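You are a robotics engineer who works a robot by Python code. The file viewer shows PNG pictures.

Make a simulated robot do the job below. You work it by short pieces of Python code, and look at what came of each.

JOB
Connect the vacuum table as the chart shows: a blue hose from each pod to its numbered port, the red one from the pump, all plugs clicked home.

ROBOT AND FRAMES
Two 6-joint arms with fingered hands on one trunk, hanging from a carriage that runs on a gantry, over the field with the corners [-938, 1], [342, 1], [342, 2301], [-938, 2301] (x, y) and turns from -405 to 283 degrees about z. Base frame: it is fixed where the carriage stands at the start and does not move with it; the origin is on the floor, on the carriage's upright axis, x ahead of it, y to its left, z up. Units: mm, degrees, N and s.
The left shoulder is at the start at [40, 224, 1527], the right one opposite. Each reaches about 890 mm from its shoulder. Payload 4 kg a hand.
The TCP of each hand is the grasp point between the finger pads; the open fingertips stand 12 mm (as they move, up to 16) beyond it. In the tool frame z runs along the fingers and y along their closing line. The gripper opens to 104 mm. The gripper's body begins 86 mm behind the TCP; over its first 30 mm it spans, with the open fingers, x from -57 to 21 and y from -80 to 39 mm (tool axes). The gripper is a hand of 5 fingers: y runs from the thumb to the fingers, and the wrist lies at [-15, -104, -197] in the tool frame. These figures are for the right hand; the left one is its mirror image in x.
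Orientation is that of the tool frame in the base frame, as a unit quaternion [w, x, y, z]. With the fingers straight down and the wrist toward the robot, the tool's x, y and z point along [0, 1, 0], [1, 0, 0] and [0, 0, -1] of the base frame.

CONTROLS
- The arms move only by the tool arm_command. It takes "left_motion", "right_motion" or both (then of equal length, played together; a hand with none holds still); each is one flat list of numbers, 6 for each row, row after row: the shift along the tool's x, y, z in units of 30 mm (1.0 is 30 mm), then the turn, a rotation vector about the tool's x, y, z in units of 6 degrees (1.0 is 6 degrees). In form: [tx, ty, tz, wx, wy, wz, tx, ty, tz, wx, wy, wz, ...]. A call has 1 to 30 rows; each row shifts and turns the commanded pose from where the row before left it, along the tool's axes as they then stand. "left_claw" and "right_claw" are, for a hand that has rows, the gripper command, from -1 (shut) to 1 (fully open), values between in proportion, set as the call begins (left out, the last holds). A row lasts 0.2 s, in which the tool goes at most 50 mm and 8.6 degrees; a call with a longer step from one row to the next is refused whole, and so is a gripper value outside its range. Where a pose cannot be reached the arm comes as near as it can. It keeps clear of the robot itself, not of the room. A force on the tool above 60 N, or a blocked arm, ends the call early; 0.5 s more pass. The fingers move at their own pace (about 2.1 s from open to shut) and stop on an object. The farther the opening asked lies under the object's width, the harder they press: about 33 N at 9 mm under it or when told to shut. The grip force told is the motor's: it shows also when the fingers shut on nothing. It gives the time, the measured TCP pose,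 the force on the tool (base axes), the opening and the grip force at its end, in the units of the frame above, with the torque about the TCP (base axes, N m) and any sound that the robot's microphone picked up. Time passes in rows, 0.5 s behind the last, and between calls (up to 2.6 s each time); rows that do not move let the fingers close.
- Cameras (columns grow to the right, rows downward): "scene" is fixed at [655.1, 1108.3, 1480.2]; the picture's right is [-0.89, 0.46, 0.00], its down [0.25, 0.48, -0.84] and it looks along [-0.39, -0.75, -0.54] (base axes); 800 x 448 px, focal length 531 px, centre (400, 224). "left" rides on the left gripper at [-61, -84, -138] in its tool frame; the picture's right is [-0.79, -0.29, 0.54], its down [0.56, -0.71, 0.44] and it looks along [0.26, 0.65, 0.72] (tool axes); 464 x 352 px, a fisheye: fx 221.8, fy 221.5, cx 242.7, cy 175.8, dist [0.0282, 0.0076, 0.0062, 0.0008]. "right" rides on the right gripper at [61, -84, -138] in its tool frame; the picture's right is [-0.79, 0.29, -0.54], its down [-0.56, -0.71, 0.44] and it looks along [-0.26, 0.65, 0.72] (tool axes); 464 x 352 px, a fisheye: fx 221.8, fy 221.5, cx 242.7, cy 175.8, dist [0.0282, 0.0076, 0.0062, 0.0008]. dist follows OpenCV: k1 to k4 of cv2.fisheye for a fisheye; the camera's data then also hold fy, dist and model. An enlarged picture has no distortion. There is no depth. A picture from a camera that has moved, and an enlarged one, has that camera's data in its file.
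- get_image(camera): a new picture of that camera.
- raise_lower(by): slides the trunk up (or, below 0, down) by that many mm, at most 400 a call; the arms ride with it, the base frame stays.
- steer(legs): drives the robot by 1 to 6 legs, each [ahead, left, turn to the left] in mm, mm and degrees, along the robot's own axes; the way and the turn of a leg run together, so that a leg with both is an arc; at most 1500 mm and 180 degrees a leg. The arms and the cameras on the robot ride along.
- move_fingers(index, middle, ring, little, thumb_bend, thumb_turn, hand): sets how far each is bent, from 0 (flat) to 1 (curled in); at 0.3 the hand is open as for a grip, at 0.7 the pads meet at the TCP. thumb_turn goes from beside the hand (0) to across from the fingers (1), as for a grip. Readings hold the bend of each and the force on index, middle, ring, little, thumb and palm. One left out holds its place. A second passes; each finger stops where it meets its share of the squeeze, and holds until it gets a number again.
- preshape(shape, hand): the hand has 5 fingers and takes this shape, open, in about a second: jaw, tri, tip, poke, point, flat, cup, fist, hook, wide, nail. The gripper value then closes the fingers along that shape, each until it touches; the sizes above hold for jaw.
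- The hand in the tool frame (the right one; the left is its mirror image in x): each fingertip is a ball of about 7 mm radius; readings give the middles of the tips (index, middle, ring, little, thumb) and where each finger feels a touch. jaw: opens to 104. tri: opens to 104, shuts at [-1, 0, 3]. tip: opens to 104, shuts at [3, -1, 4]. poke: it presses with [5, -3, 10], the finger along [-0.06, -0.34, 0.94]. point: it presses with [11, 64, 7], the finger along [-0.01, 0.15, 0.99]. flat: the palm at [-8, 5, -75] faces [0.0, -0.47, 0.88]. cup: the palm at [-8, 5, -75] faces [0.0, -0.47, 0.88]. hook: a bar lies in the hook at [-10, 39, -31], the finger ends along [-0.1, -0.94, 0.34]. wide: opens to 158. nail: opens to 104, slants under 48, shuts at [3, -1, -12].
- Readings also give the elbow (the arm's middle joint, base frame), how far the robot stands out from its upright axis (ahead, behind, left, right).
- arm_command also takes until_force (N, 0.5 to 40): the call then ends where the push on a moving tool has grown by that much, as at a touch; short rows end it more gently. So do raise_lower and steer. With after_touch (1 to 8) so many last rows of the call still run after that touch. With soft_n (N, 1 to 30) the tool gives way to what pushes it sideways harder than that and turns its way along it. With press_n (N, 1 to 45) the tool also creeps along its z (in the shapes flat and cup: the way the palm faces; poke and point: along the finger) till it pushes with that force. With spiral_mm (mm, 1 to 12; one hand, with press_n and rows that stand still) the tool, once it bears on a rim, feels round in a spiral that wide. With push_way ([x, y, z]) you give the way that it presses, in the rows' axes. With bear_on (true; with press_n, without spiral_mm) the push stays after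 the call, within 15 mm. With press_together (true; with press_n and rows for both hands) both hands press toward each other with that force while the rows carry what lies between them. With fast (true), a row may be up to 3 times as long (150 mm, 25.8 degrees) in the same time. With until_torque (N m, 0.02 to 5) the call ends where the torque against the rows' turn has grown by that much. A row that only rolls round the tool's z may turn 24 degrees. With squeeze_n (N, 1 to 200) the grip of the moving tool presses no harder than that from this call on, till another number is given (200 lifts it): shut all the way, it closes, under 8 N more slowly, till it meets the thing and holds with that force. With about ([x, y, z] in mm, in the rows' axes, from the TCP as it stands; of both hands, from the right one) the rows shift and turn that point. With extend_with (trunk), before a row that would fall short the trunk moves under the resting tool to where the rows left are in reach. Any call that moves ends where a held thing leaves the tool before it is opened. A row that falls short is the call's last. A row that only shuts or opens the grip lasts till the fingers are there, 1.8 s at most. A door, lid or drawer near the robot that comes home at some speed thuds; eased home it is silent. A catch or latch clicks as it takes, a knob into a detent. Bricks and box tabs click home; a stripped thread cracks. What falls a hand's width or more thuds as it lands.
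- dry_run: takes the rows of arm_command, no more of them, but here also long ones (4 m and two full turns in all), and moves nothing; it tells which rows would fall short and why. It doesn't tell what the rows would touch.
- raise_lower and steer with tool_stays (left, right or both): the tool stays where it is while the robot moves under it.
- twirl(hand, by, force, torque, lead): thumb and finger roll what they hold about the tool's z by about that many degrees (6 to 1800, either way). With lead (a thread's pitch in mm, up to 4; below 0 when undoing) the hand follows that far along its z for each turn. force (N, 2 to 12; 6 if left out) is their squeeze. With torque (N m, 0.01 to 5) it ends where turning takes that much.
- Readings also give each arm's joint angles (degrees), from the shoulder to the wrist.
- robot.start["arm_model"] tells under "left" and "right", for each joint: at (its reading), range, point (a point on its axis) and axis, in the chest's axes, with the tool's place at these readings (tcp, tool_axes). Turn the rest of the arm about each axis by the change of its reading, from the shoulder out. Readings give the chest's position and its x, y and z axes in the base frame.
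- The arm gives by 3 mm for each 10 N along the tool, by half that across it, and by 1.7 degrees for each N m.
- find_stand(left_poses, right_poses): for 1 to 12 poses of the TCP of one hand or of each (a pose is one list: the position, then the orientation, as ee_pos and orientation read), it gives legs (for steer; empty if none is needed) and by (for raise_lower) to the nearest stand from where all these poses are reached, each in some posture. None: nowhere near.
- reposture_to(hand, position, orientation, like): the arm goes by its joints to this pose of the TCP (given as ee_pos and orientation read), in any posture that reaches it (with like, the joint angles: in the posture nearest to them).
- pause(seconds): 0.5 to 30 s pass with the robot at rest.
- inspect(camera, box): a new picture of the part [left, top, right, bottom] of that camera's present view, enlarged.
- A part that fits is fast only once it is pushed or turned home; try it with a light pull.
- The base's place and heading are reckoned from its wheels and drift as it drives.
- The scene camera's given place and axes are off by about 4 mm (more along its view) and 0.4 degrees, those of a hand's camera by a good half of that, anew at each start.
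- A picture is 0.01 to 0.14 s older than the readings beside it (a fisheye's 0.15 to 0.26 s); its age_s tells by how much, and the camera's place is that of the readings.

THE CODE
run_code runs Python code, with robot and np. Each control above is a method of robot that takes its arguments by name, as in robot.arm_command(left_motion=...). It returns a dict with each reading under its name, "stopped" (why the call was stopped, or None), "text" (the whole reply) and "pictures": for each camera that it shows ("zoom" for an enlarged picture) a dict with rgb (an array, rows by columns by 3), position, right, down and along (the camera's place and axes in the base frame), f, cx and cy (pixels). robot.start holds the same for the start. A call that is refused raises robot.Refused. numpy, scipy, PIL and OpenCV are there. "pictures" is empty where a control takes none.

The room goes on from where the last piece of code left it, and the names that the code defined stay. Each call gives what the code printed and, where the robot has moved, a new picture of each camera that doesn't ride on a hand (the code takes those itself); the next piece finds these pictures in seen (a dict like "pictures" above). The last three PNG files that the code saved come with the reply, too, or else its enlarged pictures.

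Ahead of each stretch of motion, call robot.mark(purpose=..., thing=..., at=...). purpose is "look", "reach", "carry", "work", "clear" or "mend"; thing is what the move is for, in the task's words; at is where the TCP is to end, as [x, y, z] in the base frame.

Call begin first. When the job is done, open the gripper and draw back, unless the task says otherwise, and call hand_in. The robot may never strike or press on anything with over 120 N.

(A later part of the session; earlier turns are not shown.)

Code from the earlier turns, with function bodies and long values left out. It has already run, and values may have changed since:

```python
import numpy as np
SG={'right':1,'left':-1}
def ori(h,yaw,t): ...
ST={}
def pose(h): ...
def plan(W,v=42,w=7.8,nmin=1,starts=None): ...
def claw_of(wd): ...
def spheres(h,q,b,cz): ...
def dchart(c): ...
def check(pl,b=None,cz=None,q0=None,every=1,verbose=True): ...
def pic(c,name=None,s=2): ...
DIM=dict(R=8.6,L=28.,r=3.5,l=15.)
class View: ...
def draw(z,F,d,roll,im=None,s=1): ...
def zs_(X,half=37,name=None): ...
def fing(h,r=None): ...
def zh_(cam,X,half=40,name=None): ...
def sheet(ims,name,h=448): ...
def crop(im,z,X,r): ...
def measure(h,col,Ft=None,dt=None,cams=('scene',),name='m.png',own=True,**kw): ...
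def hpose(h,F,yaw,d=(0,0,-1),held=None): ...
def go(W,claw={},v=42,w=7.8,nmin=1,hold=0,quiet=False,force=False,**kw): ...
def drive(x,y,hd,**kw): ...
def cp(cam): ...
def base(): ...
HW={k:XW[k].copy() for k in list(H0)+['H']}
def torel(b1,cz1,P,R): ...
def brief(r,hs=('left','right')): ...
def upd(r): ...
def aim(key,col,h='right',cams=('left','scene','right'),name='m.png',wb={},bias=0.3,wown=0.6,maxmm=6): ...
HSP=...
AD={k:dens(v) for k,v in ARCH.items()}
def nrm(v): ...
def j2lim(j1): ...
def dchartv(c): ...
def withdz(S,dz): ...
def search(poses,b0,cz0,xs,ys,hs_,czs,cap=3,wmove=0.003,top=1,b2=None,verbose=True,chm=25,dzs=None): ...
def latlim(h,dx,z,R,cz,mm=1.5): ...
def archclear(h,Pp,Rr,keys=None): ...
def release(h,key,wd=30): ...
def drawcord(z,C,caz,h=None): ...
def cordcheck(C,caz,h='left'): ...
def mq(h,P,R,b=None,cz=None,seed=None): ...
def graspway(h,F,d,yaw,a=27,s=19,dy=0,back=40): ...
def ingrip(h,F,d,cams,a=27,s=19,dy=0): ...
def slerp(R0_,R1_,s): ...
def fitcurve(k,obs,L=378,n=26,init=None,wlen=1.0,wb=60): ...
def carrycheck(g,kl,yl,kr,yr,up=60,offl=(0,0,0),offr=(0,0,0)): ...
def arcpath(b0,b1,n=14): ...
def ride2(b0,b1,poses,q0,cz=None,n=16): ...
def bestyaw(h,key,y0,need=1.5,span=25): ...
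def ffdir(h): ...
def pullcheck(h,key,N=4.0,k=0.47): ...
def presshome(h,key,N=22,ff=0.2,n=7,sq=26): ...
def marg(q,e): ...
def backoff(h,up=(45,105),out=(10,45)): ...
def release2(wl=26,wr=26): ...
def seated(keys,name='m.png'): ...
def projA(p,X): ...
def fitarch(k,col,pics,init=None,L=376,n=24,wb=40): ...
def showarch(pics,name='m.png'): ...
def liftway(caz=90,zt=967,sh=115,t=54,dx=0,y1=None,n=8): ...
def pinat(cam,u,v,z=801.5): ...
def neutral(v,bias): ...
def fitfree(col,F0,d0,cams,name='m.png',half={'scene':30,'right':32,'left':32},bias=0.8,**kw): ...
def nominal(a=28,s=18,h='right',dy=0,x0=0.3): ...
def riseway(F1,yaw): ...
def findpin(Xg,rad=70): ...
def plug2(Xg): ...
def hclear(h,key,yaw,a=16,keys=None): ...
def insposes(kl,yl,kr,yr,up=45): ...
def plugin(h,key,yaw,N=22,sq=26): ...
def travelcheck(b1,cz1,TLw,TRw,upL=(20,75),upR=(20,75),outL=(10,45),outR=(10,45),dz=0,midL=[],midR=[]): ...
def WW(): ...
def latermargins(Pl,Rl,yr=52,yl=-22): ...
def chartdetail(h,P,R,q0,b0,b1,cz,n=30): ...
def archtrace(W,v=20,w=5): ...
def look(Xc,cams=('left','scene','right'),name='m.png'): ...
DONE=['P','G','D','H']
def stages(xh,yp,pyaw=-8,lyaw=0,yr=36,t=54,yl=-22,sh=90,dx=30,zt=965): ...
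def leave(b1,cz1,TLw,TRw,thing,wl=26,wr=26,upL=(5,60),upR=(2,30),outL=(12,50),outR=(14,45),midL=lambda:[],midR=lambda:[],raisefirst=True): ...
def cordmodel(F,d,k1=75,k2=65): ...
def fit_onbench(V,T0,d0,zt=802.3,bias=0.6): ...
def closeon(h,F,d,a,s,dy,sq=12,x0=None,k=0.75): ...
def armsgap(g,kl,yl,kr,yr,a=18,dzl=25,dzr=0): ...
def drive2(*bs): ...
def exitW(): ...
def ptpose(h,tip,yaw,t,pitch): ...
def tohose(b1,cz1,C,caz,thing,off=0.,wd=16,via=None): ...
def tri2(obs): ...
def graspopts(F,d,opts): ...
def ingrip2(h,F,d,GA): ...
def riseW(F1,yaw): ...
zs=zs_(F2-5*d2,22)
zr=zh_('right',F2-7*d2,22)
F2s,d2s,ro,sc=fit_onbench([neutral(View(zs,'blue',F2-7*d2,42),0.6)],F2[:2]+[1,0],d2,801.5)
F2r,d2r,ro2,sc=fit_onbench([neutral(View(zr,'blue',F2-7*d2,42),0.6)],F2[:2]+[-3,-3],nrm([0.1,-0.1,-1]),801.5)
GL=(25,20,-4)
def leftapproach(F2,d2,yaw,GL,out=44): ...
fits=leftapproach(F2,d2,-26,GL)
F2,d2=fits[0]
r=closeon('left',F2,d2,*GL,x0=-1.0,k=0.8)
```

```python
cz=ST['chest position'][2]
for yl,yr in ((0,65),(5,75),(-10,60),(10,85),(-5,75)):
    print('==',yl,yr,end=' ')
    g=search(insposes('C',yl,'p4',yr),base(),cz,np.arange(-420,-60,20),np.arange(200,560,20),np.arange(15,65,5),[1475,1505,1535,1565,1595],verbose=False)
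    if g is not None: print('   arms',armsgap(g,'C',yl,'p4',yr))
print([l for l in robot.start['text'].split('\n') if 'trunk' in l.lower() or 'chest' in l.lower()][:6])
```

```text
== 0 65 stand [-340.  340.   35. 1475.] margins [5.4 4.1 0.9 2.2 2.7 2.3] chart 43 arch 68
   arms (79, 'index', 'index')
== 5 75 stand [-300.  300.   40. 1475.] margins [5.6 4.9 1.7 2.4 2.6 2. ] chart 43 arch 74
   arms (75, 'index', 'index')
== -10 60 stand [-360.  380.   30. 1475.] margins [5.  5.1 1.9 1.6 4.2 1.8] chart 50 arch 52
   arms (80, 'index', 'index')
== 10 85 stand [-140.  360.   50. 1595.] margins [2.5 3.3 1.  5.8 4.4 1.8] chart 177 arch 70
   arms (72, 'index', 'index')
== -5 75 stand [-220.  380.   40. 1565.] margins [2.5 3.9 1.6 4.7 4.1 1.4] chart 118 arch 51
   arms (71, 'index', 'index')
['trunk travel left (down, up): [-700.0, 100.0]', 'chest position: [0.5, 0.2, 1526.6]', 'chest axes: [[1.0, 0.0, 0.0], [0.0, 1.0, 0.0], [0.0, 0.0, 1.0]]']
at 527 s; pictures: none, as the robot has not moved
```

```python
yl,yr=-2,70
g=search(insposes('C',yl,'p4',yr,up=90),base(),cz,np.arange(-380,-160,10),np.arange(280,440,10),np.arange(27.5,48,2.5),[1490,1505,1520])
b1=tuple(g[:3]); cz1=g[3]; czT=1620.; upT=czT-cz1
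# poses in the world at the end of the drive (trunk high)
EL=hpose('left',HW['C']+[-6,4,215],yl); ER=hpose('right',HW['p4']+[8,-22,upT+62],yr)
A={'left':torel(b1,czT,*EL),'right':torel(b1,czT,*ER)}; print({h:A[h][0] for h in A})
pL,RL=pose('left'); W={'left':[(pL+[0,6,35],RL),A['left']],'right':[A['right']]}
pl=plan(W,v=22,w=5); q=check(pl); print({h:min(mq(h,P,R_) for P,R_ in zip(*pl[h])) for h in pl})
dzT=czT-cz; ride2(base(),b1,{h:(A[h][0]+[0,0,dzT],A[h][1]) for h in A},q,cz=czT)
for h,E in (('left',EL),('right',ER)): print(h,[archclear(h,[E[0]-[0,0,dz]],[E[1]])[:2] for dz in np.linspace(0,upT,7)])
```

```text
stand [-300.   340.    37.5 1505. ] margins [3.2 3.1 1.6 2.2 2.5 1.7] chart 42 arch 60
    left [ 32  -3  33  52 -55 -58]
    left [ 16  -9  75  32 -69 -39]
    left [ 16 -10  62  29 -54 -48]
    right [ 34  -3  29  54 -49 -56]
    right [ 17  -9  73  29 -64 -33]
    right [ 18 -10  59  26 -48 -41]
{'left': array([302.3,  78.4, 994.5]), 'right': array([319.7, -92.9, 955.5])}
left ikerr 0.0 chart (97, 'elbow', 4) qend [ 17.  -7.   0.  77.  34. -73. -37.] maxdq 8.0 j2min -8.0 j6 -73.0 -33.0
right ikerr 0.0 chart (178, 'elbow', 0) qend [ 19.  -3.   0.  66.  41. -62. -38.] maxdq 7.0 j2min -8.0 j6 -83.0 -62.0
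arms (98, 'index', 'index', 7)
{'left': 2.9, 'right': 2.6}
left chart 184 arches (42, 'B', 'hand') path [[302, 78], [283, 250], [236, 416], [163, 572], [65, 714]]
right chart 169 arches (65, 'B', 'hand') path [[320, -93], [328, 84], [308, 259], [259, 429], [183, 589]]
base min y 4 max x -214
left [(74, 'D'), (60, 'D'), (44, 'D'), (28, 'D'), (17, 'D'), (13, 'D'), (7, 'D')]
right [(65, 'B'), (58, 'B'), (51, 'B'), (46, 'B'), (42, 'B'), (40, 'B'), (38, 'B')]
at 527 s; pictures: none, as the robot has not moved
```

```python
yl,yr=3,70
EL=hpose('left',HW['C']+[-8,-2,225],yl); ER=hpose('right',HW['p4']+[8,-20,upT+62],yr)
A={'left':torel(b1,czT,*EL),'right':torel(b1,czT,*ER)}
pL,RL=pose('left'); W={'left':[(pL+[0,6,35],RL),A['left']],'right':[A['right']]}
pl=plan(W,v=22,w=5); q=check(pl); print({h:min(mq(h,P,R_) for P,R_ in zip(*pl[h])) for h in pl})
print('left',[archclear('left',[EL[0]-[0,0,dz]],[EL[1]])[:2] for dz in np.linspace(0,upT,7)])
robot.mark(purpose='carry',thing='blue hose for pod C and port 4',at=[float(x) for x in ER[0]-[0,0,upT]])
r=go(W,v=22,w=5); fing('left',r); fing('right',r)
r=upd(robot.raise_lower(by=float(czT-ST['chest position'][2])))
r=drive(*b1); fing('left',r); fing('right',r)
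print({h:archclear(h,[pose(h)[0]-[0,0,dz] for dz in np.linspace(0,upT,7)],[pose(h)[1]]*7) for h in('left','right')})
pic('left','l.png',2); pic('right','r.png',2)
```

```text
left ikerr 0.0 chart (95, 'elbow', 4) qend [ 14.  -9.   0.  82.  30. -72. -31.] maxdq 8.0 j2min -9.0 j6 -72.0 -33.0
right ikerr 0.0 chart (178, 'elbow', 0) qend [ 19.  -3.   0.  66.  41. -62. -38.] maxdq 7.0 j2min -8.0 j6 -83.0 -62.0
arms (95, 'index', 'index', 7)
{'left': 2.0, 'right': 2.6}
left [(83, 'B'), (71, 'B'), (57, 'D'), (42, 'D'), (30, 'D'), (23, 'D'), (18, 'D')]
10 rows, t 529.8
left pos [295.9, 74.5, 1004.3] F [0.1, -0.6, -0.2] M [-0.02, -0.01, 0.0] w 6.3 g 8.5
right pos [319.6, -92.4, 956.7] F [-0.5, -0.3, 0.0] M [-0.01, -0.01, 0.03] w 10.0 g 8.3
left bend [0.69, 0.69, 1.0, 1.0, 0.66, 1.0] ff [4.7, 5.8, 0.0, 0.1, 9.2, 0.1] tips [-5.9, 7.7, 3.7] [0.2, -14.4, 3.7] touch [[-3.7, 5.2, 3.5], [8.2, 5.3, 3.5], None, None, [1.0, -9.0, 3.5]]
right bend [0.67, 0.66, 1.0, 1.0, 0.67, 1.0] ff [2.7, 5.3, 0.0, 0.0, 7.1, 0.0] tips [6.9, 12.2, 2.8] [-0.4, -9.5, 1.6] touch [[4.0, 7.8, 2.4], [-7.4, 8.4, 4.2], None, None, [-1.0, -4.0, 3.3]]
left pos [61.1, 709.6, 1087.5] F [-0.6, -0.1, -0.7] M [0.04, 0.0, 0.0] w 6.3 g 8.3
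right pos [180.2, 593.0, 1040.5] F [-0.1, -0.2, -0.7] M [0.02, -0.02, -0.01] w 9.3 g 7.9
t 533.9 base [-300.9, 343.0, 37.7] [-300.8, 342.5, 1620.7]
left bend [0.69, 0.69, 1.0, 1.0, 0.66, 1.0] ff [4.4, 5.9, 0.0, 0.0, 9.2, 0.0] tips [-5.9, 7.7, 3.7] [0.2, -14.4, 3.7] touch [[-2.8, 5.4, 2.7], [7.7, 5.7, 4.2], None, None, [1.0, -8.9, 3.2]]
right bend [0.67, 0.65, 1.0, 1.0, 0.67, 1.0] ff [2.7, 4.6, 0.1, 0.1, 6.5, 0.0] tips [7.1, 12.2, 4.6] [1.3, -10.1, 1.8] touch [[2.7, 8.3, 2.6], [-7.7, 7.8, 3.2], None, None, [-0.4, -4.2, 3.0]]
{'left': (19, 'D', 6), 'right': (33, 'B', 6)}
at 534 s; pictures: scene, l.png, r.png
```

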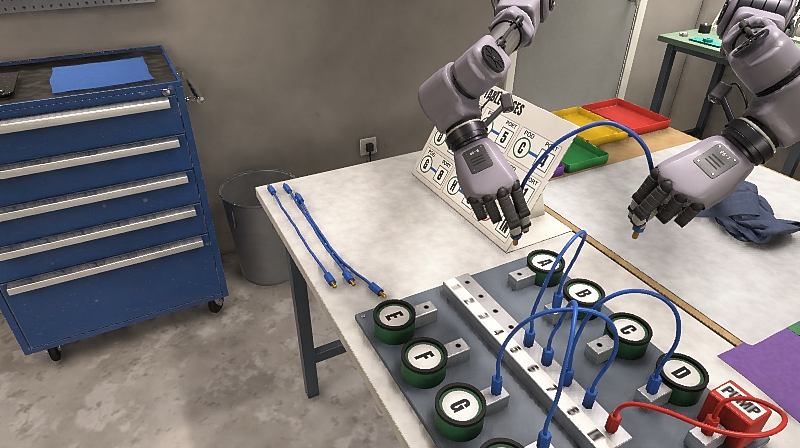

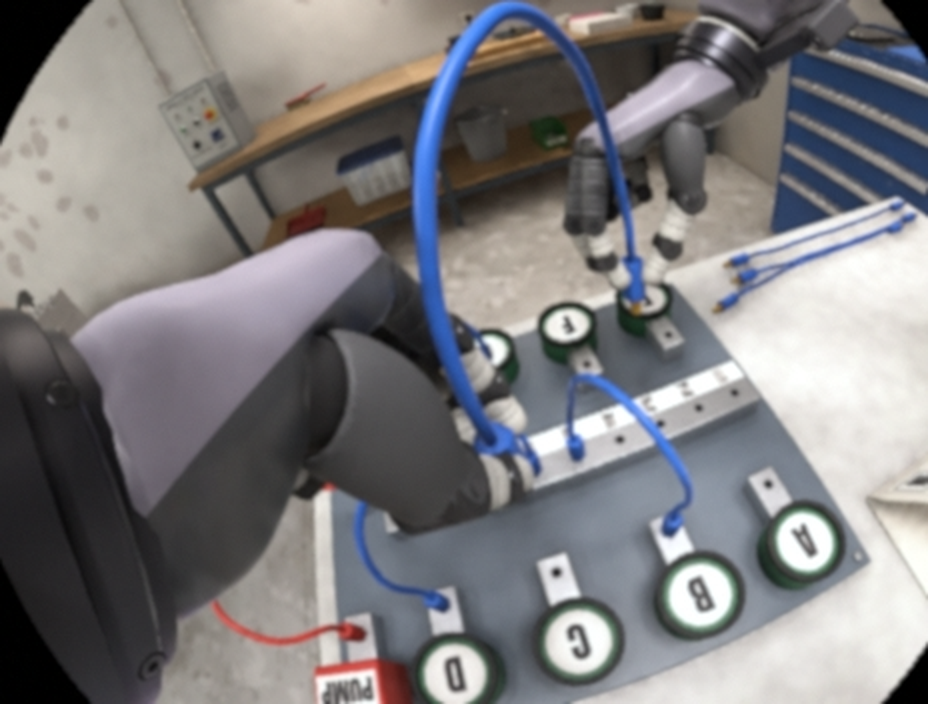

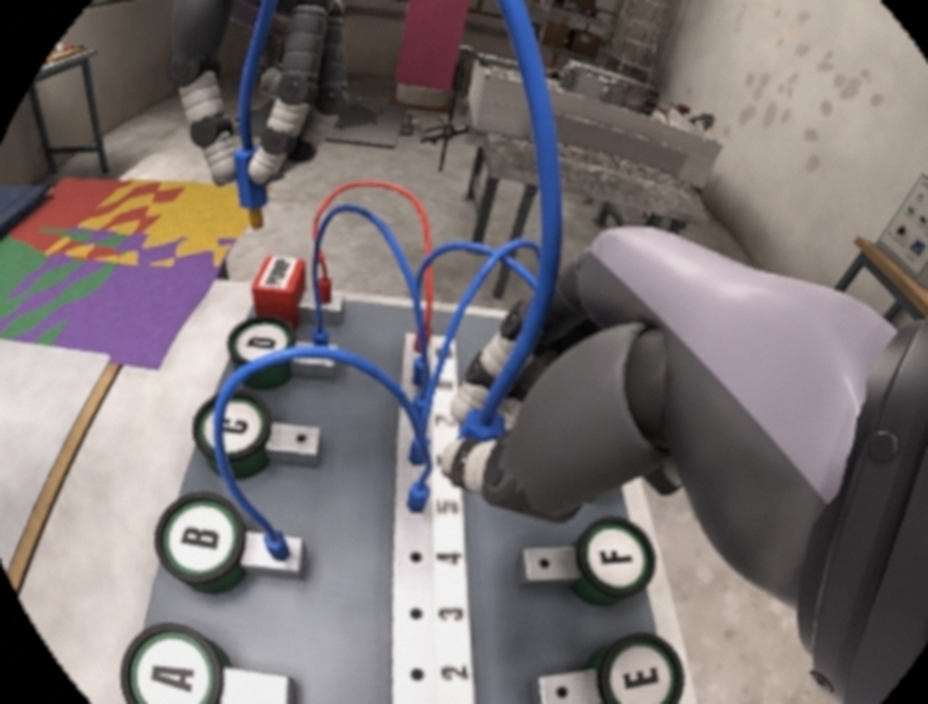

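```python
for h in('left','right'):
    sp=spheres(h,np.array(ST[h+'_joint angles']),base(),cz1); print(h,min((round(dchart(c)-r_),t) for c,r_,t in sp))
r=upd(robot.raise_lower(by=float(cz1-ST['chest position'][2]))); brief(r)
F,d=measure('right','blue',cams=('left','scene'),bias=0.3,wp=4,name='m.png')
F,d=measure('left','blue',cams=('right','scene'),bias=0.3,wp=4,name='a.png')
for y in (58,64,70,76,82):
    o=[]
    for dz in (24,14,0,-7):
        P,R=hpose('right',HW['p4']+[0,0,dz],y); o.append((mq('right',P,R),archclear('right',[P],[R])[0]))
    print('R',y,o)
for y in (-5,3,10,17):
    o=[]
    for dz in (60,24,0,-7):
        P,R=hpose('left',HW['C']+[0,0,dz],y); o.append((mq('left',P,R),archclear('left',[P],[R])[0]))
    print('L',y,o)
```

```text
left (205, 'elbow')
right (54, 'wrist')
left pos [61.2, 710.4, 973.1] F [0.4, 0.4, -0.1] M [-0.01, 0.03, 0.0] w 6.3 g 8.2
right pos [179.9, 593.4, 925.6] F [-0.1, -0.7, -0.1] M [0.03, 0.01, 0.02] w 9.1 g 8.1
right F [180.4 595.2 903.2] d [  -9.   -0. -100.] tip [179.1 595.1 888.1] | tool F [-8.8 -0.6 20.7] d [-31. -14.  94.] a=18.4 roll 37 score 568
left F [ 60.8 710.4 948. ] d [   4.   -1. -100.] tip [ 61.4 710.2 932.8] | tool F [ 9.  -2.2 23.3] d [34. -3. 94.] a=20.1 roll 25 score 849
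R 58 [(2.8, 14), (3.3, 13), (4.0, 13), (4.4, 13)]
R 64 [(4.7, 12), (5.2, 11), (5.9, 11), (6.4, 11)]
R 70 [(6.5, 10), (7.1, 10), (6.8, 9), (5.9, 9)]
R 76 [(8.0, 9), (6.9, 9), (5.0, 8), (3.8, 8)]
R 82 [(6.4, 9), (5.0, 8), (1.8, 8), (-2.6, 8)]
L -5 [(4.3, 11), (6.1, 12), (5.0, 13), (3.8, 13)]
L 3 [(2.4, 16), (3.8, 16), (5.4, 17), (5.9, 18)]
L 10 [(0.7, 15), (2.1, 19), (3.2, 20), (3.7, 20)]
L 17 [(-1.3, 16), (0.3, 19), (1.4, 19), (1.8, 20)]
at 536 s; pictures: scene, m.png, a.png
```

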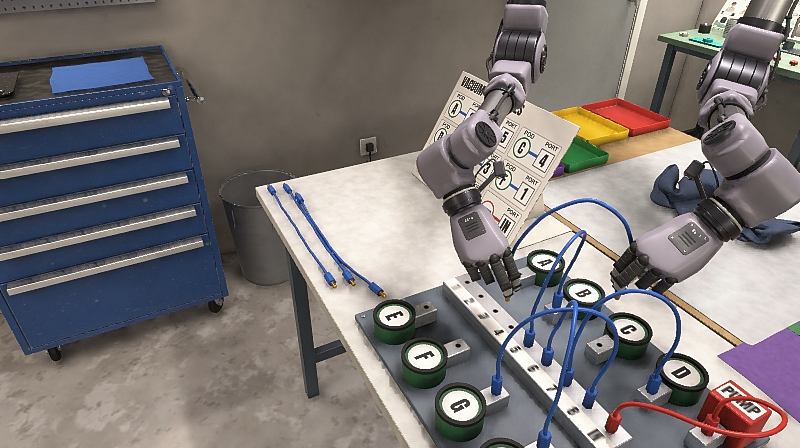

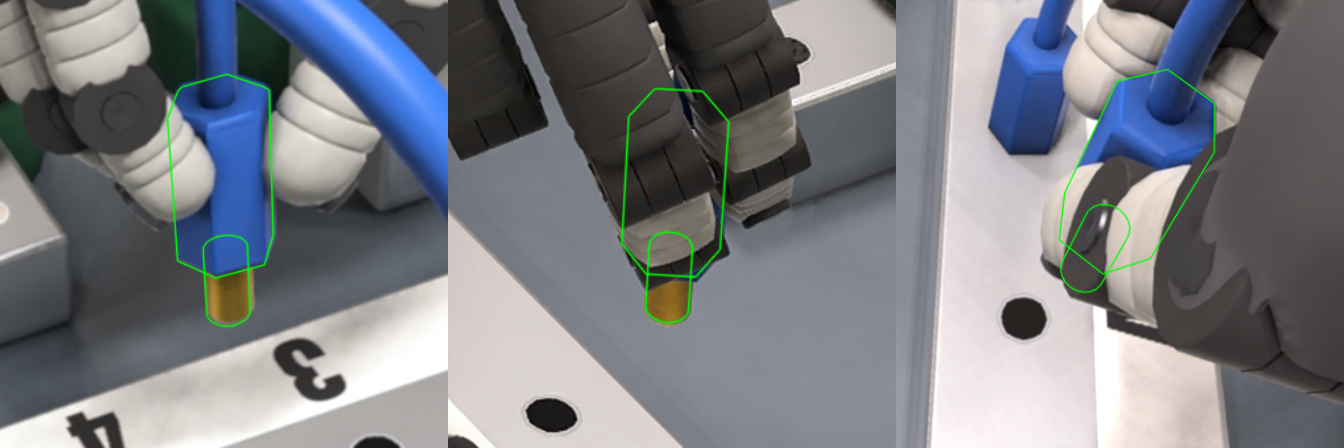

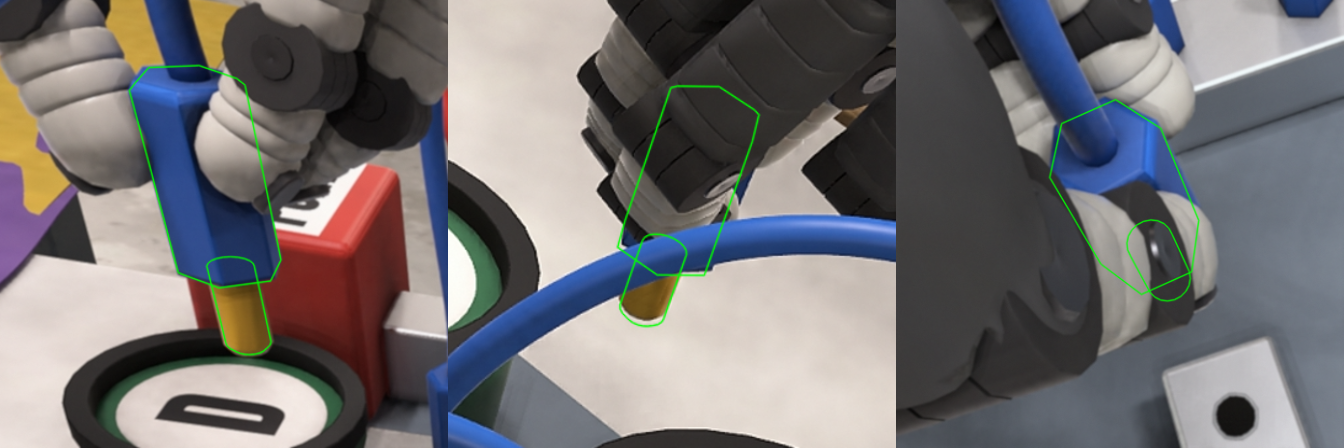

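```python
yr,yl=68.,1.
W={'right':[hpose('right',HW['p4']+[1,-5,DIM['l']+20],yr),hpose('right',HW['p4']+[0,0,DIM['l']+7],yr)],'left':[hpose('left',HW['C']+[-4,0,DIM['l']+50],yl),hpose('left',HW['C']+[0,0,DIM['l']+24],yl)]}
q=archtrace(W,v=16,w=4)
robot.mark(purpose='carry',thing='blue hose for pod C and port 4',at=[float(x) for x in W['right'][-1][0]])
r=go(W,v=16,w=4); fing('right',r); fing('left',r)
F,d=aim('p4','blue','right')
```

```text
right ikerr 0.0 chart (56, 'wrist', 2) qend [ 19.  -6.   0.  57.  40. -49. -44.] maxdq 3.0 j2min -6.0 j6 -62.0 -49.0
left ikerr 0.0 chart (207, 'elbow', 0) qend [ 20.  -9.   0.  61.  32. -61. -40.] maxdq 4.0 j2min -9.0 j6 -71.0 -61.0
arms (75, 'index', 'index', 7)
right [(33, 'B'), (31, 'B'), (28, 'B'), (23, 'B'), (19, 'B'), (15, 'B'), (12, 'B'), (11, 'B')]
left [(19, 'D'), (16, 'D'), (12, 'D'), (11, 'D'), (14, 'D'), (16, 'D'), (15, 'D'), (15, 'D')]
7 rows, t 538.6
right pos [174.4, 608.0, 882.7] F [-0.4, 0.5, -0.3] M [0.04, -0.02, 0.03] w 10.5 g 8.5
left pos [72.9, 710.6, 902.9] F [0.6, 0.2, -1.7] M [-0.03, 0.05, 0.01] w 6.0 g 8.8
right bend [0.68, 0.65, 1.0, 1.0, 0.67, 1.0] ff [3.3, 4.4, 0.0, 0.0, 6.7, 0.1] tips [7.0, 12.4, 2.3] [1.3, -10.0, 2.2] touch [[2.7, 7.8, 1.5], [-8.4, 8.1, 3.9], None, None, [-0.8, -5.1, 1.7]]
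left bend [0.69, 0.69, 1.0, 1.0, 0.66, 1.0] ff [4.7, 6.1, 0.0, 0.0, 9.4, 0.0] tips [-5.9, 7.7, 3.7] [0.2, -14.4, 3.7] touch [[-3.7, 4.7, 3.3], [7.9, 5.9, 3.6], None, None, [0.9, -7.6, 3.0]]
  left hole shift 0.2 0.2 q 0.77
  scene hole shift -0.0 0.0 q 0.99
  right hole shift -0.4 0.2 q 0.55 unused
tip-hole [-0.7 -0.2  6.1] d [  -5.    1. -100.] | tool F [-7.2  0.3 20.7] a=15.4 dy -9 score 628
at 540 s; pictures: scene, m.png
```

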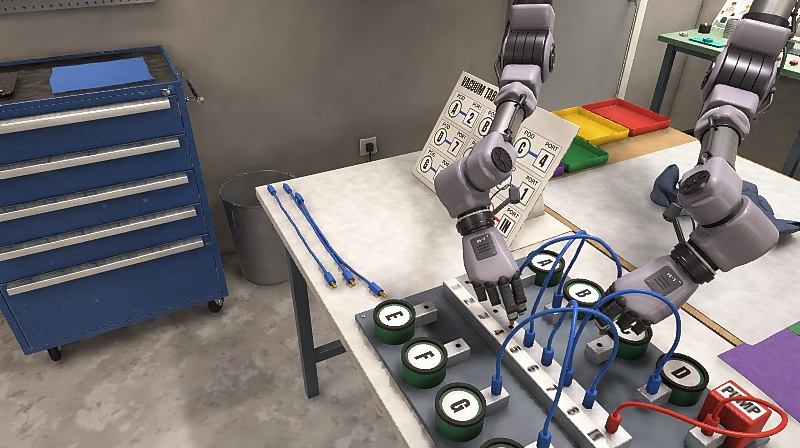

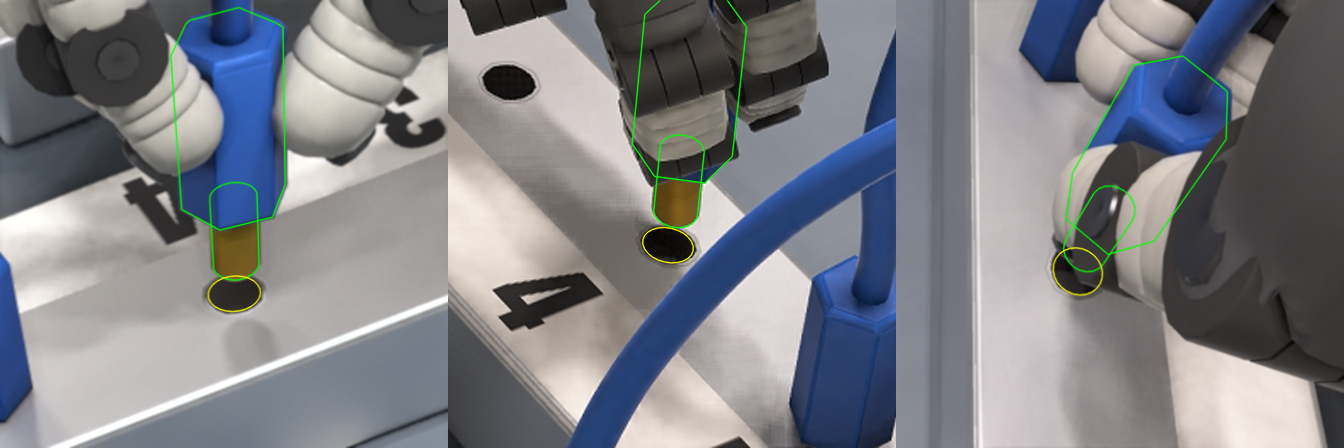

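```python
ok=plugin('right','p4',68.); print(ok)
```

```text
7 rows, t 541.8
STOPPED: stopped in row 7 (right hand): the force on the tool changed by as much as was asked; the commanded pose now lies on the row's line, as far along as the tool got
right pos [174.1, 608.5, 870.4] F [0.3, -0.7, -1.2] M [0.0, -0.01, 0.03] w 10.1 g 11.4
t 541.8 {'ee_pos': [174.1, 608.5, 870.4], 'contact_force': [0.3, -0.7, -1.2], 'moment': [0.0, -0.01, 0.03], 'gripper_width': 10.1, 'grasp_force': 11.4, 'finger forces': [3.5, 6.2, 0.1, 0.0, 8.8, 0.0]} | heard: None
  rigid model: gap 9.0 axis at hole [ 0.5 -0.1] d [  -1.   -0. -100.] moment at hole [ 3. -0.  3.] Ncm
** heard snap at 543.5
t 543.5 {'ee_pos': [174.5, 607.7, 858.9], 'contact_force': [-5.5, -3.2, 23.4], 'mean force': [-2.33, -1.11, 16.54], 'moment': [0.05, -0.07, 0.04], 'gripper_width': 10.1, 'grasp_force': 25.9, 'finger forces': [11.8, 16.1, 0.0, 0.0, 29.5, 0.1]} | heard: snap
  rigid model: gap -2.5 axis at hole [ 1.  -0.7] d [  -0.    1. -100.] moment at hole [  4. -16.   3.] Ncm
right bend [0.68, 0.67, 1.0, 1.0, 0.67, 1.0] ff [11.8, 16.1, 0.0, 0.0, 29.5, 0.1] tips [5.7, 11.3, 2.8] [2.1, -7.1, 1.0] touch [[4.0, 8.0, 2.6], [-8.2, 9.0, 3.0], None, None, [1.1, -2.8, 1.6]]
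t 545.2 {'ee_pos': [172.7, 607.7, 860.0], 'contact_force': [2.9, 0.3, -7.8], 'mean force': [2.33, 1.36, -6.93], 'moment': [0.02, -0.08, -0.02], 'gripper_width': 7.9, 'grasp_force': 25.8, 'finger forces': [9.5, 16.7, 0.1, 0.0, 21.2, 0.0]} | heard: None
  rose 1.1
True
at 546 s; pictures: scene, a.png
```

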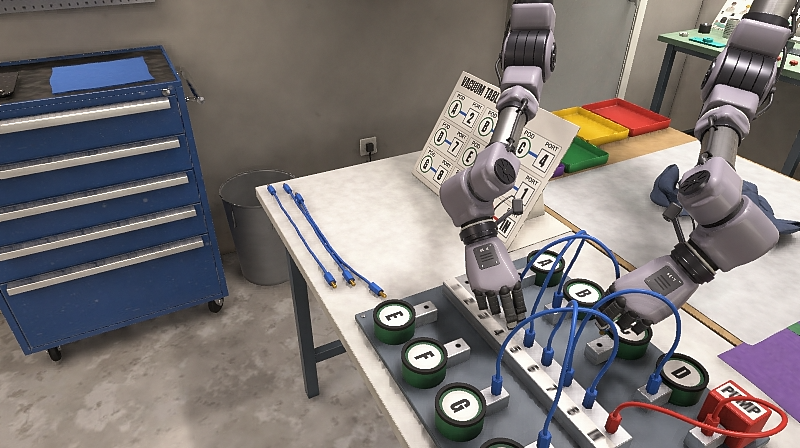

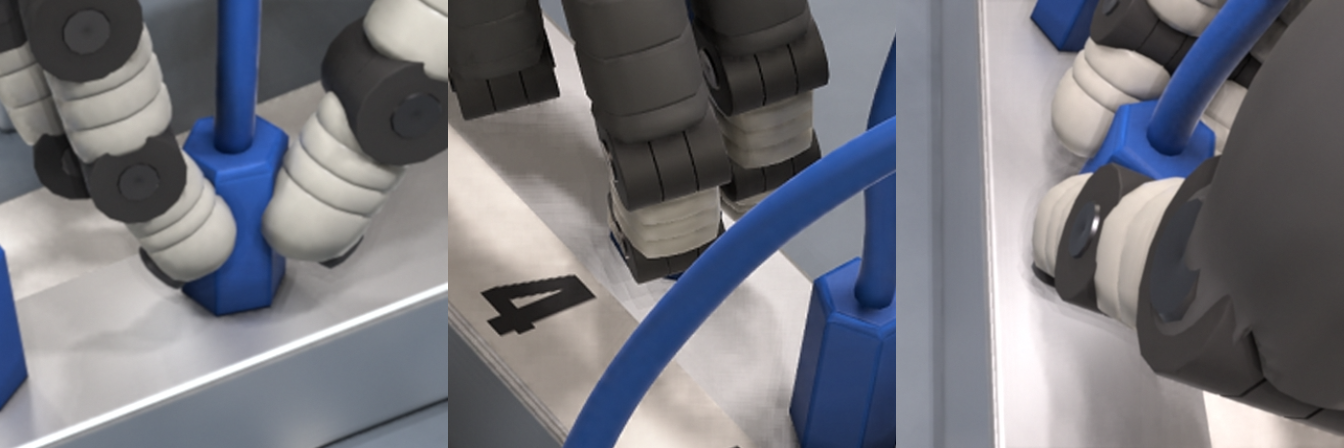

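```python
F,d=measure('left','blue',cams=('right','scene'),bias=0.3,wp=4,name='a.png')
pR,RR=pose('right')
W={'left':[hpose('left',HW['C']+[0,0,DIM['l']+6],yl)],'right':[(pR+[0.5,0.3,-2.2],RR)]}
r=go(W,v=8,w=3)
F,d=aim('C','blue','left',cams=('right','scene','left'))
```

```text
left F [ 72.9 710.4 878.9] d [   2.   -7. -100.] tip [ 73.2 709.2 863.8] | tool F [ 8.6 -1.5 22.2] d [27. -1. 96.] a=15.8 roll 22 score 966
4 rows, t 550.6
left pos [73.8, 709.3, 885.6] F [0.5, 0.0, -0.4] M [-0.04, 0.0, 0.01] w 4.5 g 9.0
right pos [174.4, 610.2, 860.7] F [0.2, -0.8, 0.0] M [0.04, -0.01, 0.04] w 7.8 g 26.5
  right hole shift 0.4 0.5 q 0.99
  scene hole shift 0.1 0.1 q 0.98
  left hole shift -1.6 5.2 q 0.47 unused
tip-hole [-2.8  0.2  4.6] d [  -4.   -0. -100.] | tool F [ 9.1 -4.4 24.4] a=15.6 dy -3 score 821
at 552 s; pictures: scene, a.png, m.png
```

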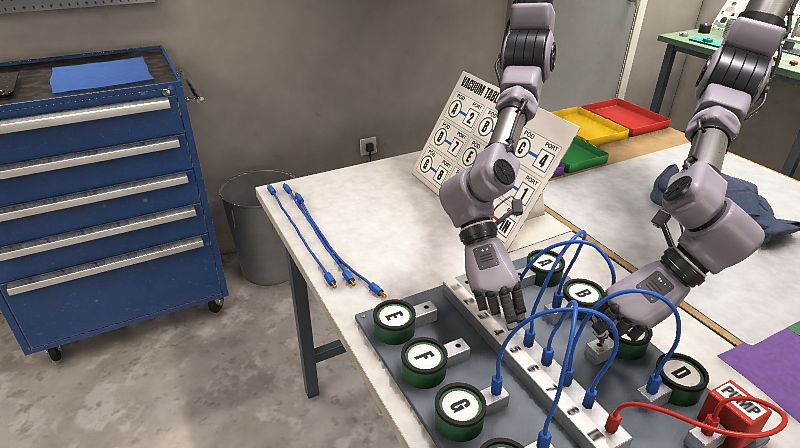

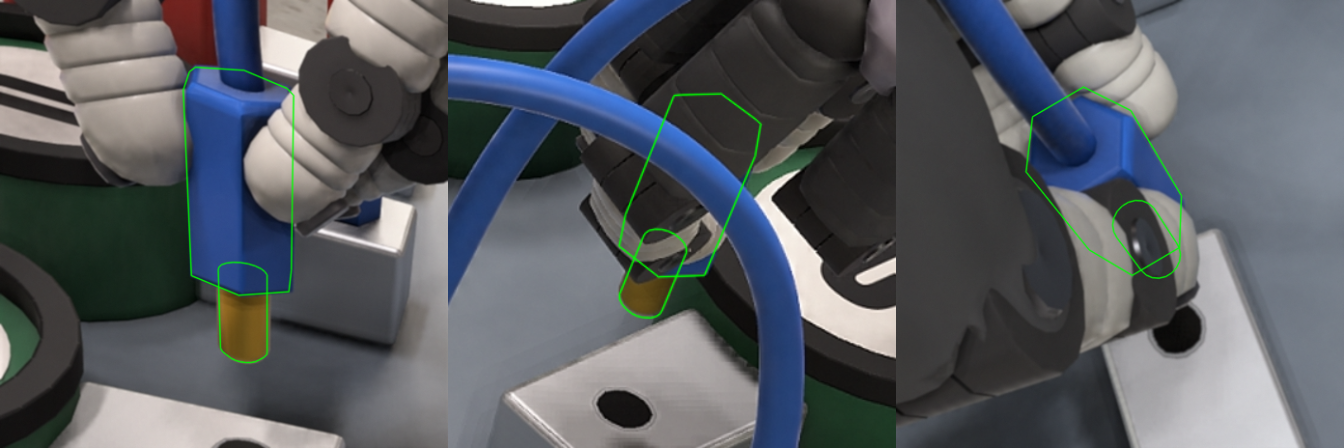

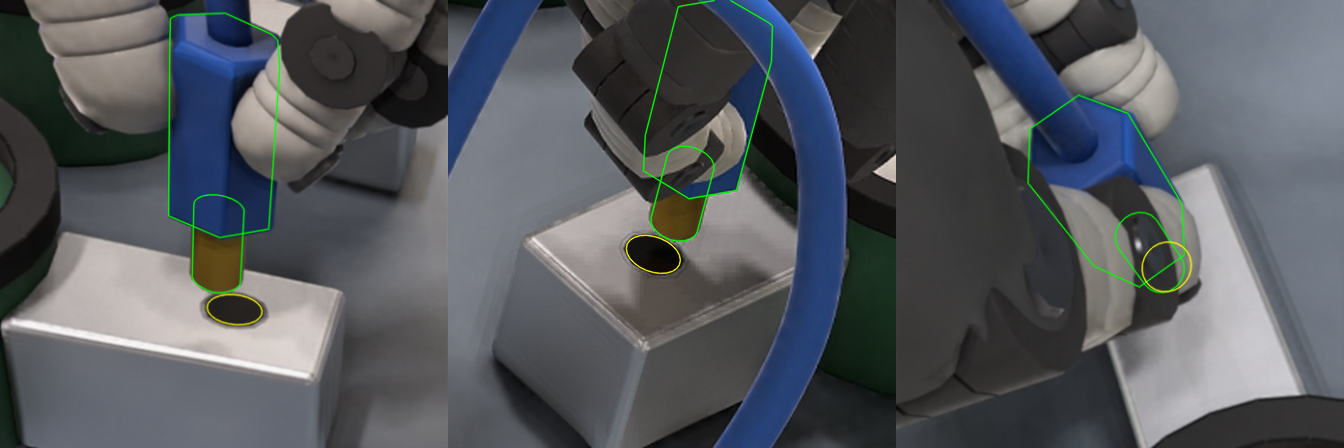

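```python
ok=plugin('left','C',1.); print(ok)
```

```text
6 rows, t 553.6
STOPPED: stopped in row 6 (left hand): the force on the tool changed by as much as was asked; the commanded pose now lies on the row's line, as far along as the tool got
left pos [74.0, 709.5, 872.7] F [-0.9, 0.1, -1.4] M [0.01, 0.02, 0.03] w 5.4 g 10.6
t 553.6 {'ee_pos': [74.0, 709.5, 872.7], 'contact_force': [-0.9, 0.1, -1.4], 'moment': [0.01, 0.02, 0.03], 'gripper_width': 5.4, 'grasp_force': 10.6, 'finger forces': [4.7, 7.3, 0.1, 0.1, 10.9, 0.0]} | heard: None
  rigid model: gap 6.8 axis at hole [-0.9  0.6] d [   0.    0. -100.] moment at hole [ 1. -1.  3.] Ncm
** heard snap at 555.2
t 555.2 {'ee_pos': [73.7, 709.1, 861.8], 'contact_force': [-5.9, -2.3, 22.5], 'mean force': [-2.85, -1.47, 17.0], 'moment': [0.02, 0.02, -0.05], 'gripper_width': 4.9, 'grasp_force': 25.9, 'finger forces': [13.6, 15.6, 0.0, 0.1, 30.7, 0.1]} | heard: snap
  rigid model: gap -4.1 axis at hole [-1.   0.2] d [   1.    0. -100.] moment at hole [  4. -18.  -7.] Ncm
left bend [0.7, 0.7, 1.0, 1.0, 0.66, 1.0] ff [13.6, 15.6, 0.0, 0.1, 30.7, 0.1] tips [-6.0, 6.1, 4.4] [-1.8, -11.3, 3.1] touch [[-2.6, 4.2, 2.9], [9.0, 4.7, 2.9], None, None, [-0.3, -8.4, 3.0]]
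t 556.7 {'ee_pos': [74.0, 709.6, 863.2], 'contact_force': [1.7, 2.4, -6.1], 'mean force': [2.19, 1.98, -5.71], 'moment': [0.06, -0.06, -0.01], 'gripper_width': 4.6, 'grasp_force': 25.5, 'finger forces': [11.5, 15.6, 0.0, 0.0, 23.2, 0.1]} | heard: None
  rose 1.4
True
at 557 s; pictures: scene, a.png
```

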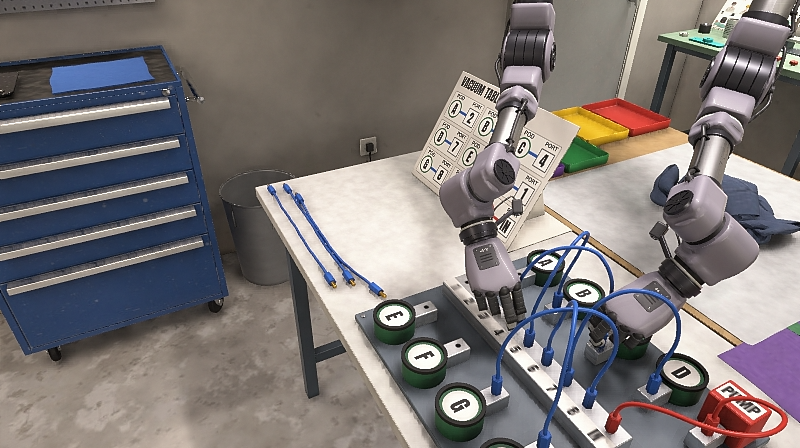

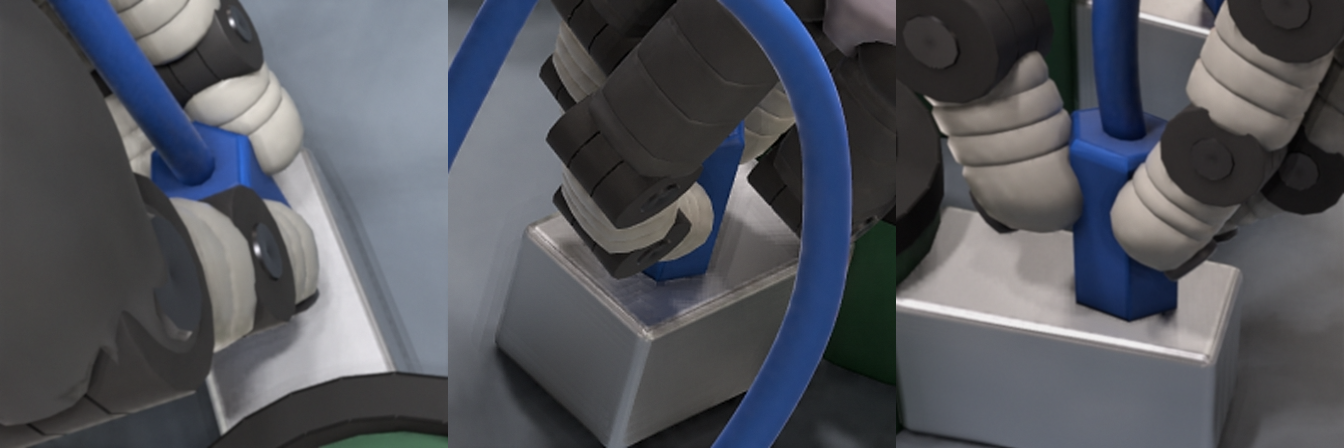

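```python
pics=[cp(c) for c in('scene','left','right')]; fitarch('C','blue',pics); DONE.append('C') if 'C' not in DONE else None; fitarch('B','blue',pics); showarch(pics)
HSO=HSP.copy(); k_=np.clip(1+HSO[:,2]/55,0,1)*(HSO[:,0]>-18); HSO[:,1]+=np.sign(HSO[:,1])*9*k_
def clr_open(h,P,R,AP,rad):
    c=P+(HSO[:,:3]*[SG[h],1,1])@R.T; return (np.linalg.norm(c[:,None]-AP[None],axis=2)-HSO[:,3][:,None]-rad).min()
def allarch(step=2):
    AP=np.concatenate([AD[k][::step] for k in DONE]); return AP,np.where(AP[:,2]<866,7.,3.3)
def exitplan(h,goal,n=500,seed=0,nw=3,verbose=True):
    """waypoints from the present pose to goal that keep the open hand clear of the arches"""
    rng=np.random.default_rng(seed); AP,rad=allarch(); p,R=pose(h); c0=clr_open(h,p,R,AP,rad); o=-SG[h]*R[:,0]; o=nrm([o[0],o[1],0])
    fr=[0.,0.12,0.5][:nw]; Rs=[slerp(R,goal[1],f) for f in fr]
    x=np.array([p+o*10+[0,0,20],p+o*35+[0,0,60],(p+o*35+[0,0,60]+goal[0])/2])[:nw]
    def cost(x):
        pts=np.r_[[p],x,[goal[0]]]; RR=[R]+Rs+[goal[1]]; J=0; s=0; mn=99
        for i in range(len(pts)-1):
            L=np.linalg.norm(pts[i+1]-pts[i]); m=max(2,min(9,int(L/12)))
            for t in np.arange(1,m+1)/m:
                P=pts[i]+(pts[i+1]-pts[i])*t; Rr=RR[i] if t<.5 else RR[i+1]; c=clr_open(h,P,Rr,AP,rad); want=min(28,2+(s+L*t)*0.25)
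                J+=max(0,want-c)**2*L/m*0.05+max(0,p[2]+min(30,(s+L*t)*.5)-P[2])**2*0.1; 
            s+=L
        return J+s*0.5
    best=cost(x)
    for it in range(n):
        y=x.copy(); i=rng.integers(nw); y[i]+=rng.normal(0,[4,10,22][i]*(1-it/n*.7),3); c=cost(y)
        if c<best: x,best=y,c
    Wp=[(P,Rr) for P,Rr in zip(x,Rs)]+[goal]
    if verbose:
        pl=plan({h:Wp},v=24,w=6)[h]; print(h,'start',round(c0),(x-p).round().tolist(),'\n  clear',[round(clr_open(h,P,Rr,AP,rad)) for P,Rr in zip(*pl)],'\n  margins',min(mq(h,P,Rr) for P,Rr in zip(*pl)))
    return Wp
STG=stages(268,221,-6,3,dx=0,sh=95)
plough=[('left',*ptpose('left',[x,y,z],0,12,6)) for x,y,z in ((343,348,850),(343,348,806),(276,150,806))]
g=search(plough+list(STG.values()),base(),1560,np.arange(-260,-60,15),np.arange(20,140,10),np.arange(-10,16,5),[1490,1505,1520,1535,1550,1565],chm=25)
```

```text
C cost 36 top [ 122.  664. 1022.] mid [ 122.  664. 1022.]
B cost 21 top [ 103.  647. 1024.] mid [ 103.  647. 1024.]
stand [-260.   80.   -5. 1520.] margins [ 8.5  3.1 -0.5 -0.5  5.7  3.5 -0.3  6.3] chart 44 arch 183
    left [ 15  10  55  27 -40  -8]
    left [ 24   9  33  36 -29 -21]
    left [  8 -12  52  -6 -28  11]
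    left [ 20  -6  26 -32 -10  29]
    left [  4  -2  80  52 -43   1]
    right [ 27  -9  34  40 -50 -54]
    right [  9 -11  97  28 -81 -27]
    left [ 20  -5  45  38 -34 -38]
at 557 s; pictures: m.png
```

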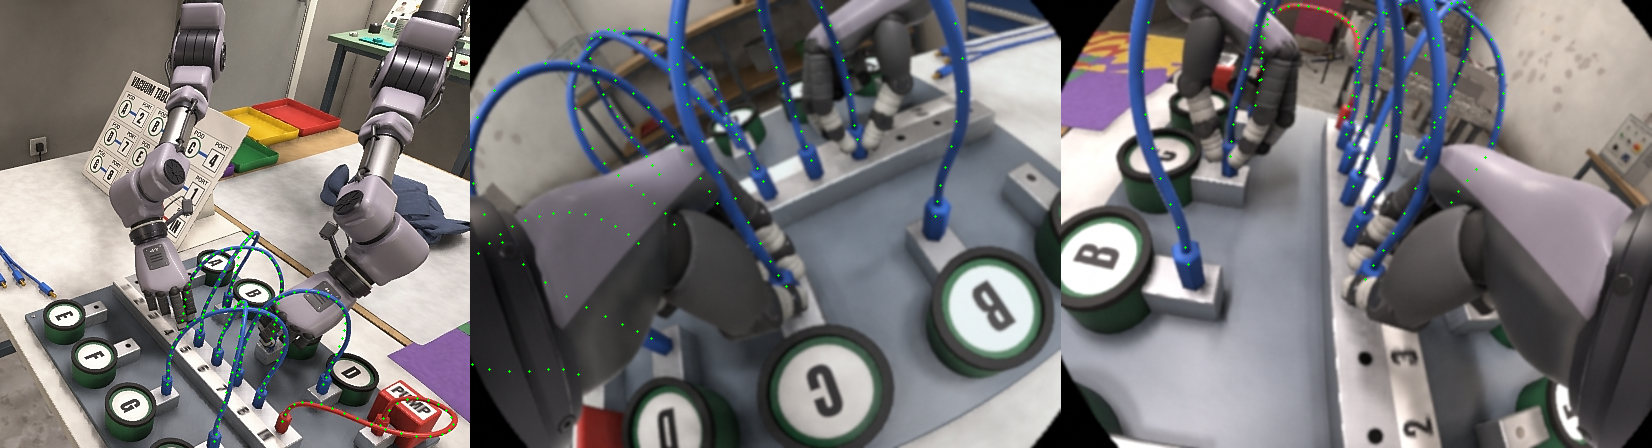

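```python
STG=stages(268,221,-14,3,dx=0,sh=100)
plough=[('left',*ptpose('left',[x,y,z],yw,14,4)) for x,y,z,yw in ((343,348,850,-8),(343,348,806,-8),(276,165,806,-18))]
g=search(plough+list(STG.values()),base(),1560,np.arange(-260,-60,15),np.arange(20,140,10),np.arange(-10,16,5),[1490,1505,1520,1535,1550,1565],chm=25)
b1=tuple(g[:3]); cz1=g[3]
TLw=(np.array([255,330,1075.]),ori('left',-12,12)); TRw=(np.array([265,-110,960.]),ori('right',14,18))
czN=ST['chest position'][2]
TL=torel(b1,czN,*TLw); TR=torel(b1,czN,*TRw); print(TL[0],TR[0])
WL=exitplan('left',TL); WR=exitplan('right',TR)
pl=plan({'left':WL,'right':WR},v=26,w=6); q=check(pl); ride2(base(),b1,{'left':TL,'right':TR},q)
```

```text
stand [-245.  130.  -10. 1505.] margins [7.  7.1 4.1 2.9 3.3 5.2 2.9 2.9] chart 47 arch 156
    left [  6  13  68  33 -43  -9]
    left [ 11  12  53  38 -36 -18]
    left [  4  -7  64  17 -38 -16]
    left [ 11  -8  47 -13 -22   6]
    left [ -1  -6  88  42 -41   8]
    right [ 25  -8  41  39 -58 -55]
    right [ 11  -8  98  33 -86 -29]
    left [ 12  -8  58  26 -35 -25]
[-112.1  848.  1075. ] [219.7 558.9 960. ]
left start 1 [[-9.0, 20.0, 17.0], [-22.0, 21.0, 25.0], [-48.0, 35.0, 41.0]] 
  clear [1, 5, 8, 5, 13, 25, 30, 35, 45, 56, 70, 85, 102, 120, 139, 159, 174, 181] 
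  margins 2.4
right start 0 [[11.0, -5.0, 14.0], [23.0, -14.0, 35.0], [36.0, -34.0, 73.0]] 
  clear [0, 5, 9, 15, 24, 35, 47, 53] 
  margins 6.0
left ikerr 0.0 chart (196, 'elbow', 5) qend [ -3.  15.   0. 118.  23. -75.  10.] maxdq 9.0 j2min -9.0 j6 -75.0 -50.0
right ikerr 0.0 chart (35, 'wrist', 16) qend [ 16.  -2.   0.  77.  28. -66. -23.] maxdq 2.0 j2min -6.0 j6 -66.0 -43.0
arms (69, 'index', 'index', 0)
left chart 67 arches (38, 'C', 'hand') path [[-112, 848], [18, 750], [126, 628], [206, 486], [255, 330]]
right chart 34 arches (54, 'C', 'hand') path [[220, 559], [283, 399], [313, 229], [307, 57], [265, -110]]
base min y 130 max x -242
at 557 s; pictures: none, as the robot has not moved
```

```python
TRw=(np.array([280,-105,975.]),ori('right',14,18)); TR=torel(b1,czN,*TRw); WR[-1]=TR
robot.mark(purpose='clear',thing='blue hose for pod C and port 4',at=[float(x) for x in TL[0]])
r=release2(25,26); assert r['left_gripper_width']>16 and r['right_gripper_width']>16
r=go({'left':WL,'right':WR},claw={},v=26,w=6)
pics=[cp(c) for c in('scene','left','right')]; fitarch('C','blue',pics); fitarch('B','blue',pics); showarch(pics); seated(['C','p4','B','p5'],'a.png')
q0={h:ST[h+'_joint angles'] for h in('left','right')}; ride2(base(),b1,{h:pose(h) for h in('left','right')},q0)
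```

```text
left pos [74.0, 709.6, 863.2] F [-0.4, -0.2, 0.5] M [-0.02, 0.02, -0.02] w 27.4 g 0.1
right pos [174.2, 610.3, 860.8] F [-0.5, 0.1, 0.4] M [0.0, 0.02, 0.02] w 27.2 g 0.1
16 rows, t 563.5
left pos [-113.2, 845.5, 1076.1] F [-0.2, -0.4, -0.2] M [-0.03, 0.01, 0.03] w 27.3 g 0.2
right pos [224.3, 571.0, 974.0] F [-0.4, -1.2, -0.2] M [-0.02, 0.03, 0.02] w 27.2 g 0.1
C cost 15 top [ 127.  673. 1019.] mid [ 127.  673. 1019.]
B cost 21 top [ 103.  642. 1025.] mid [ 103.  642. 1025.]
left chart 67 arches (41, 'B', 'hand') path [[-113, 846], [17, 748], [124, 626], [204, 484], [253, 329]]
right chart 35 arches (53, 'C', 'hand') path [[224, 571], [291, 410], [322, 238], [318, 64], [277, -105]]
base min y 130 max x -242
at 564 s; pictures: scene, m.png, a.png
```

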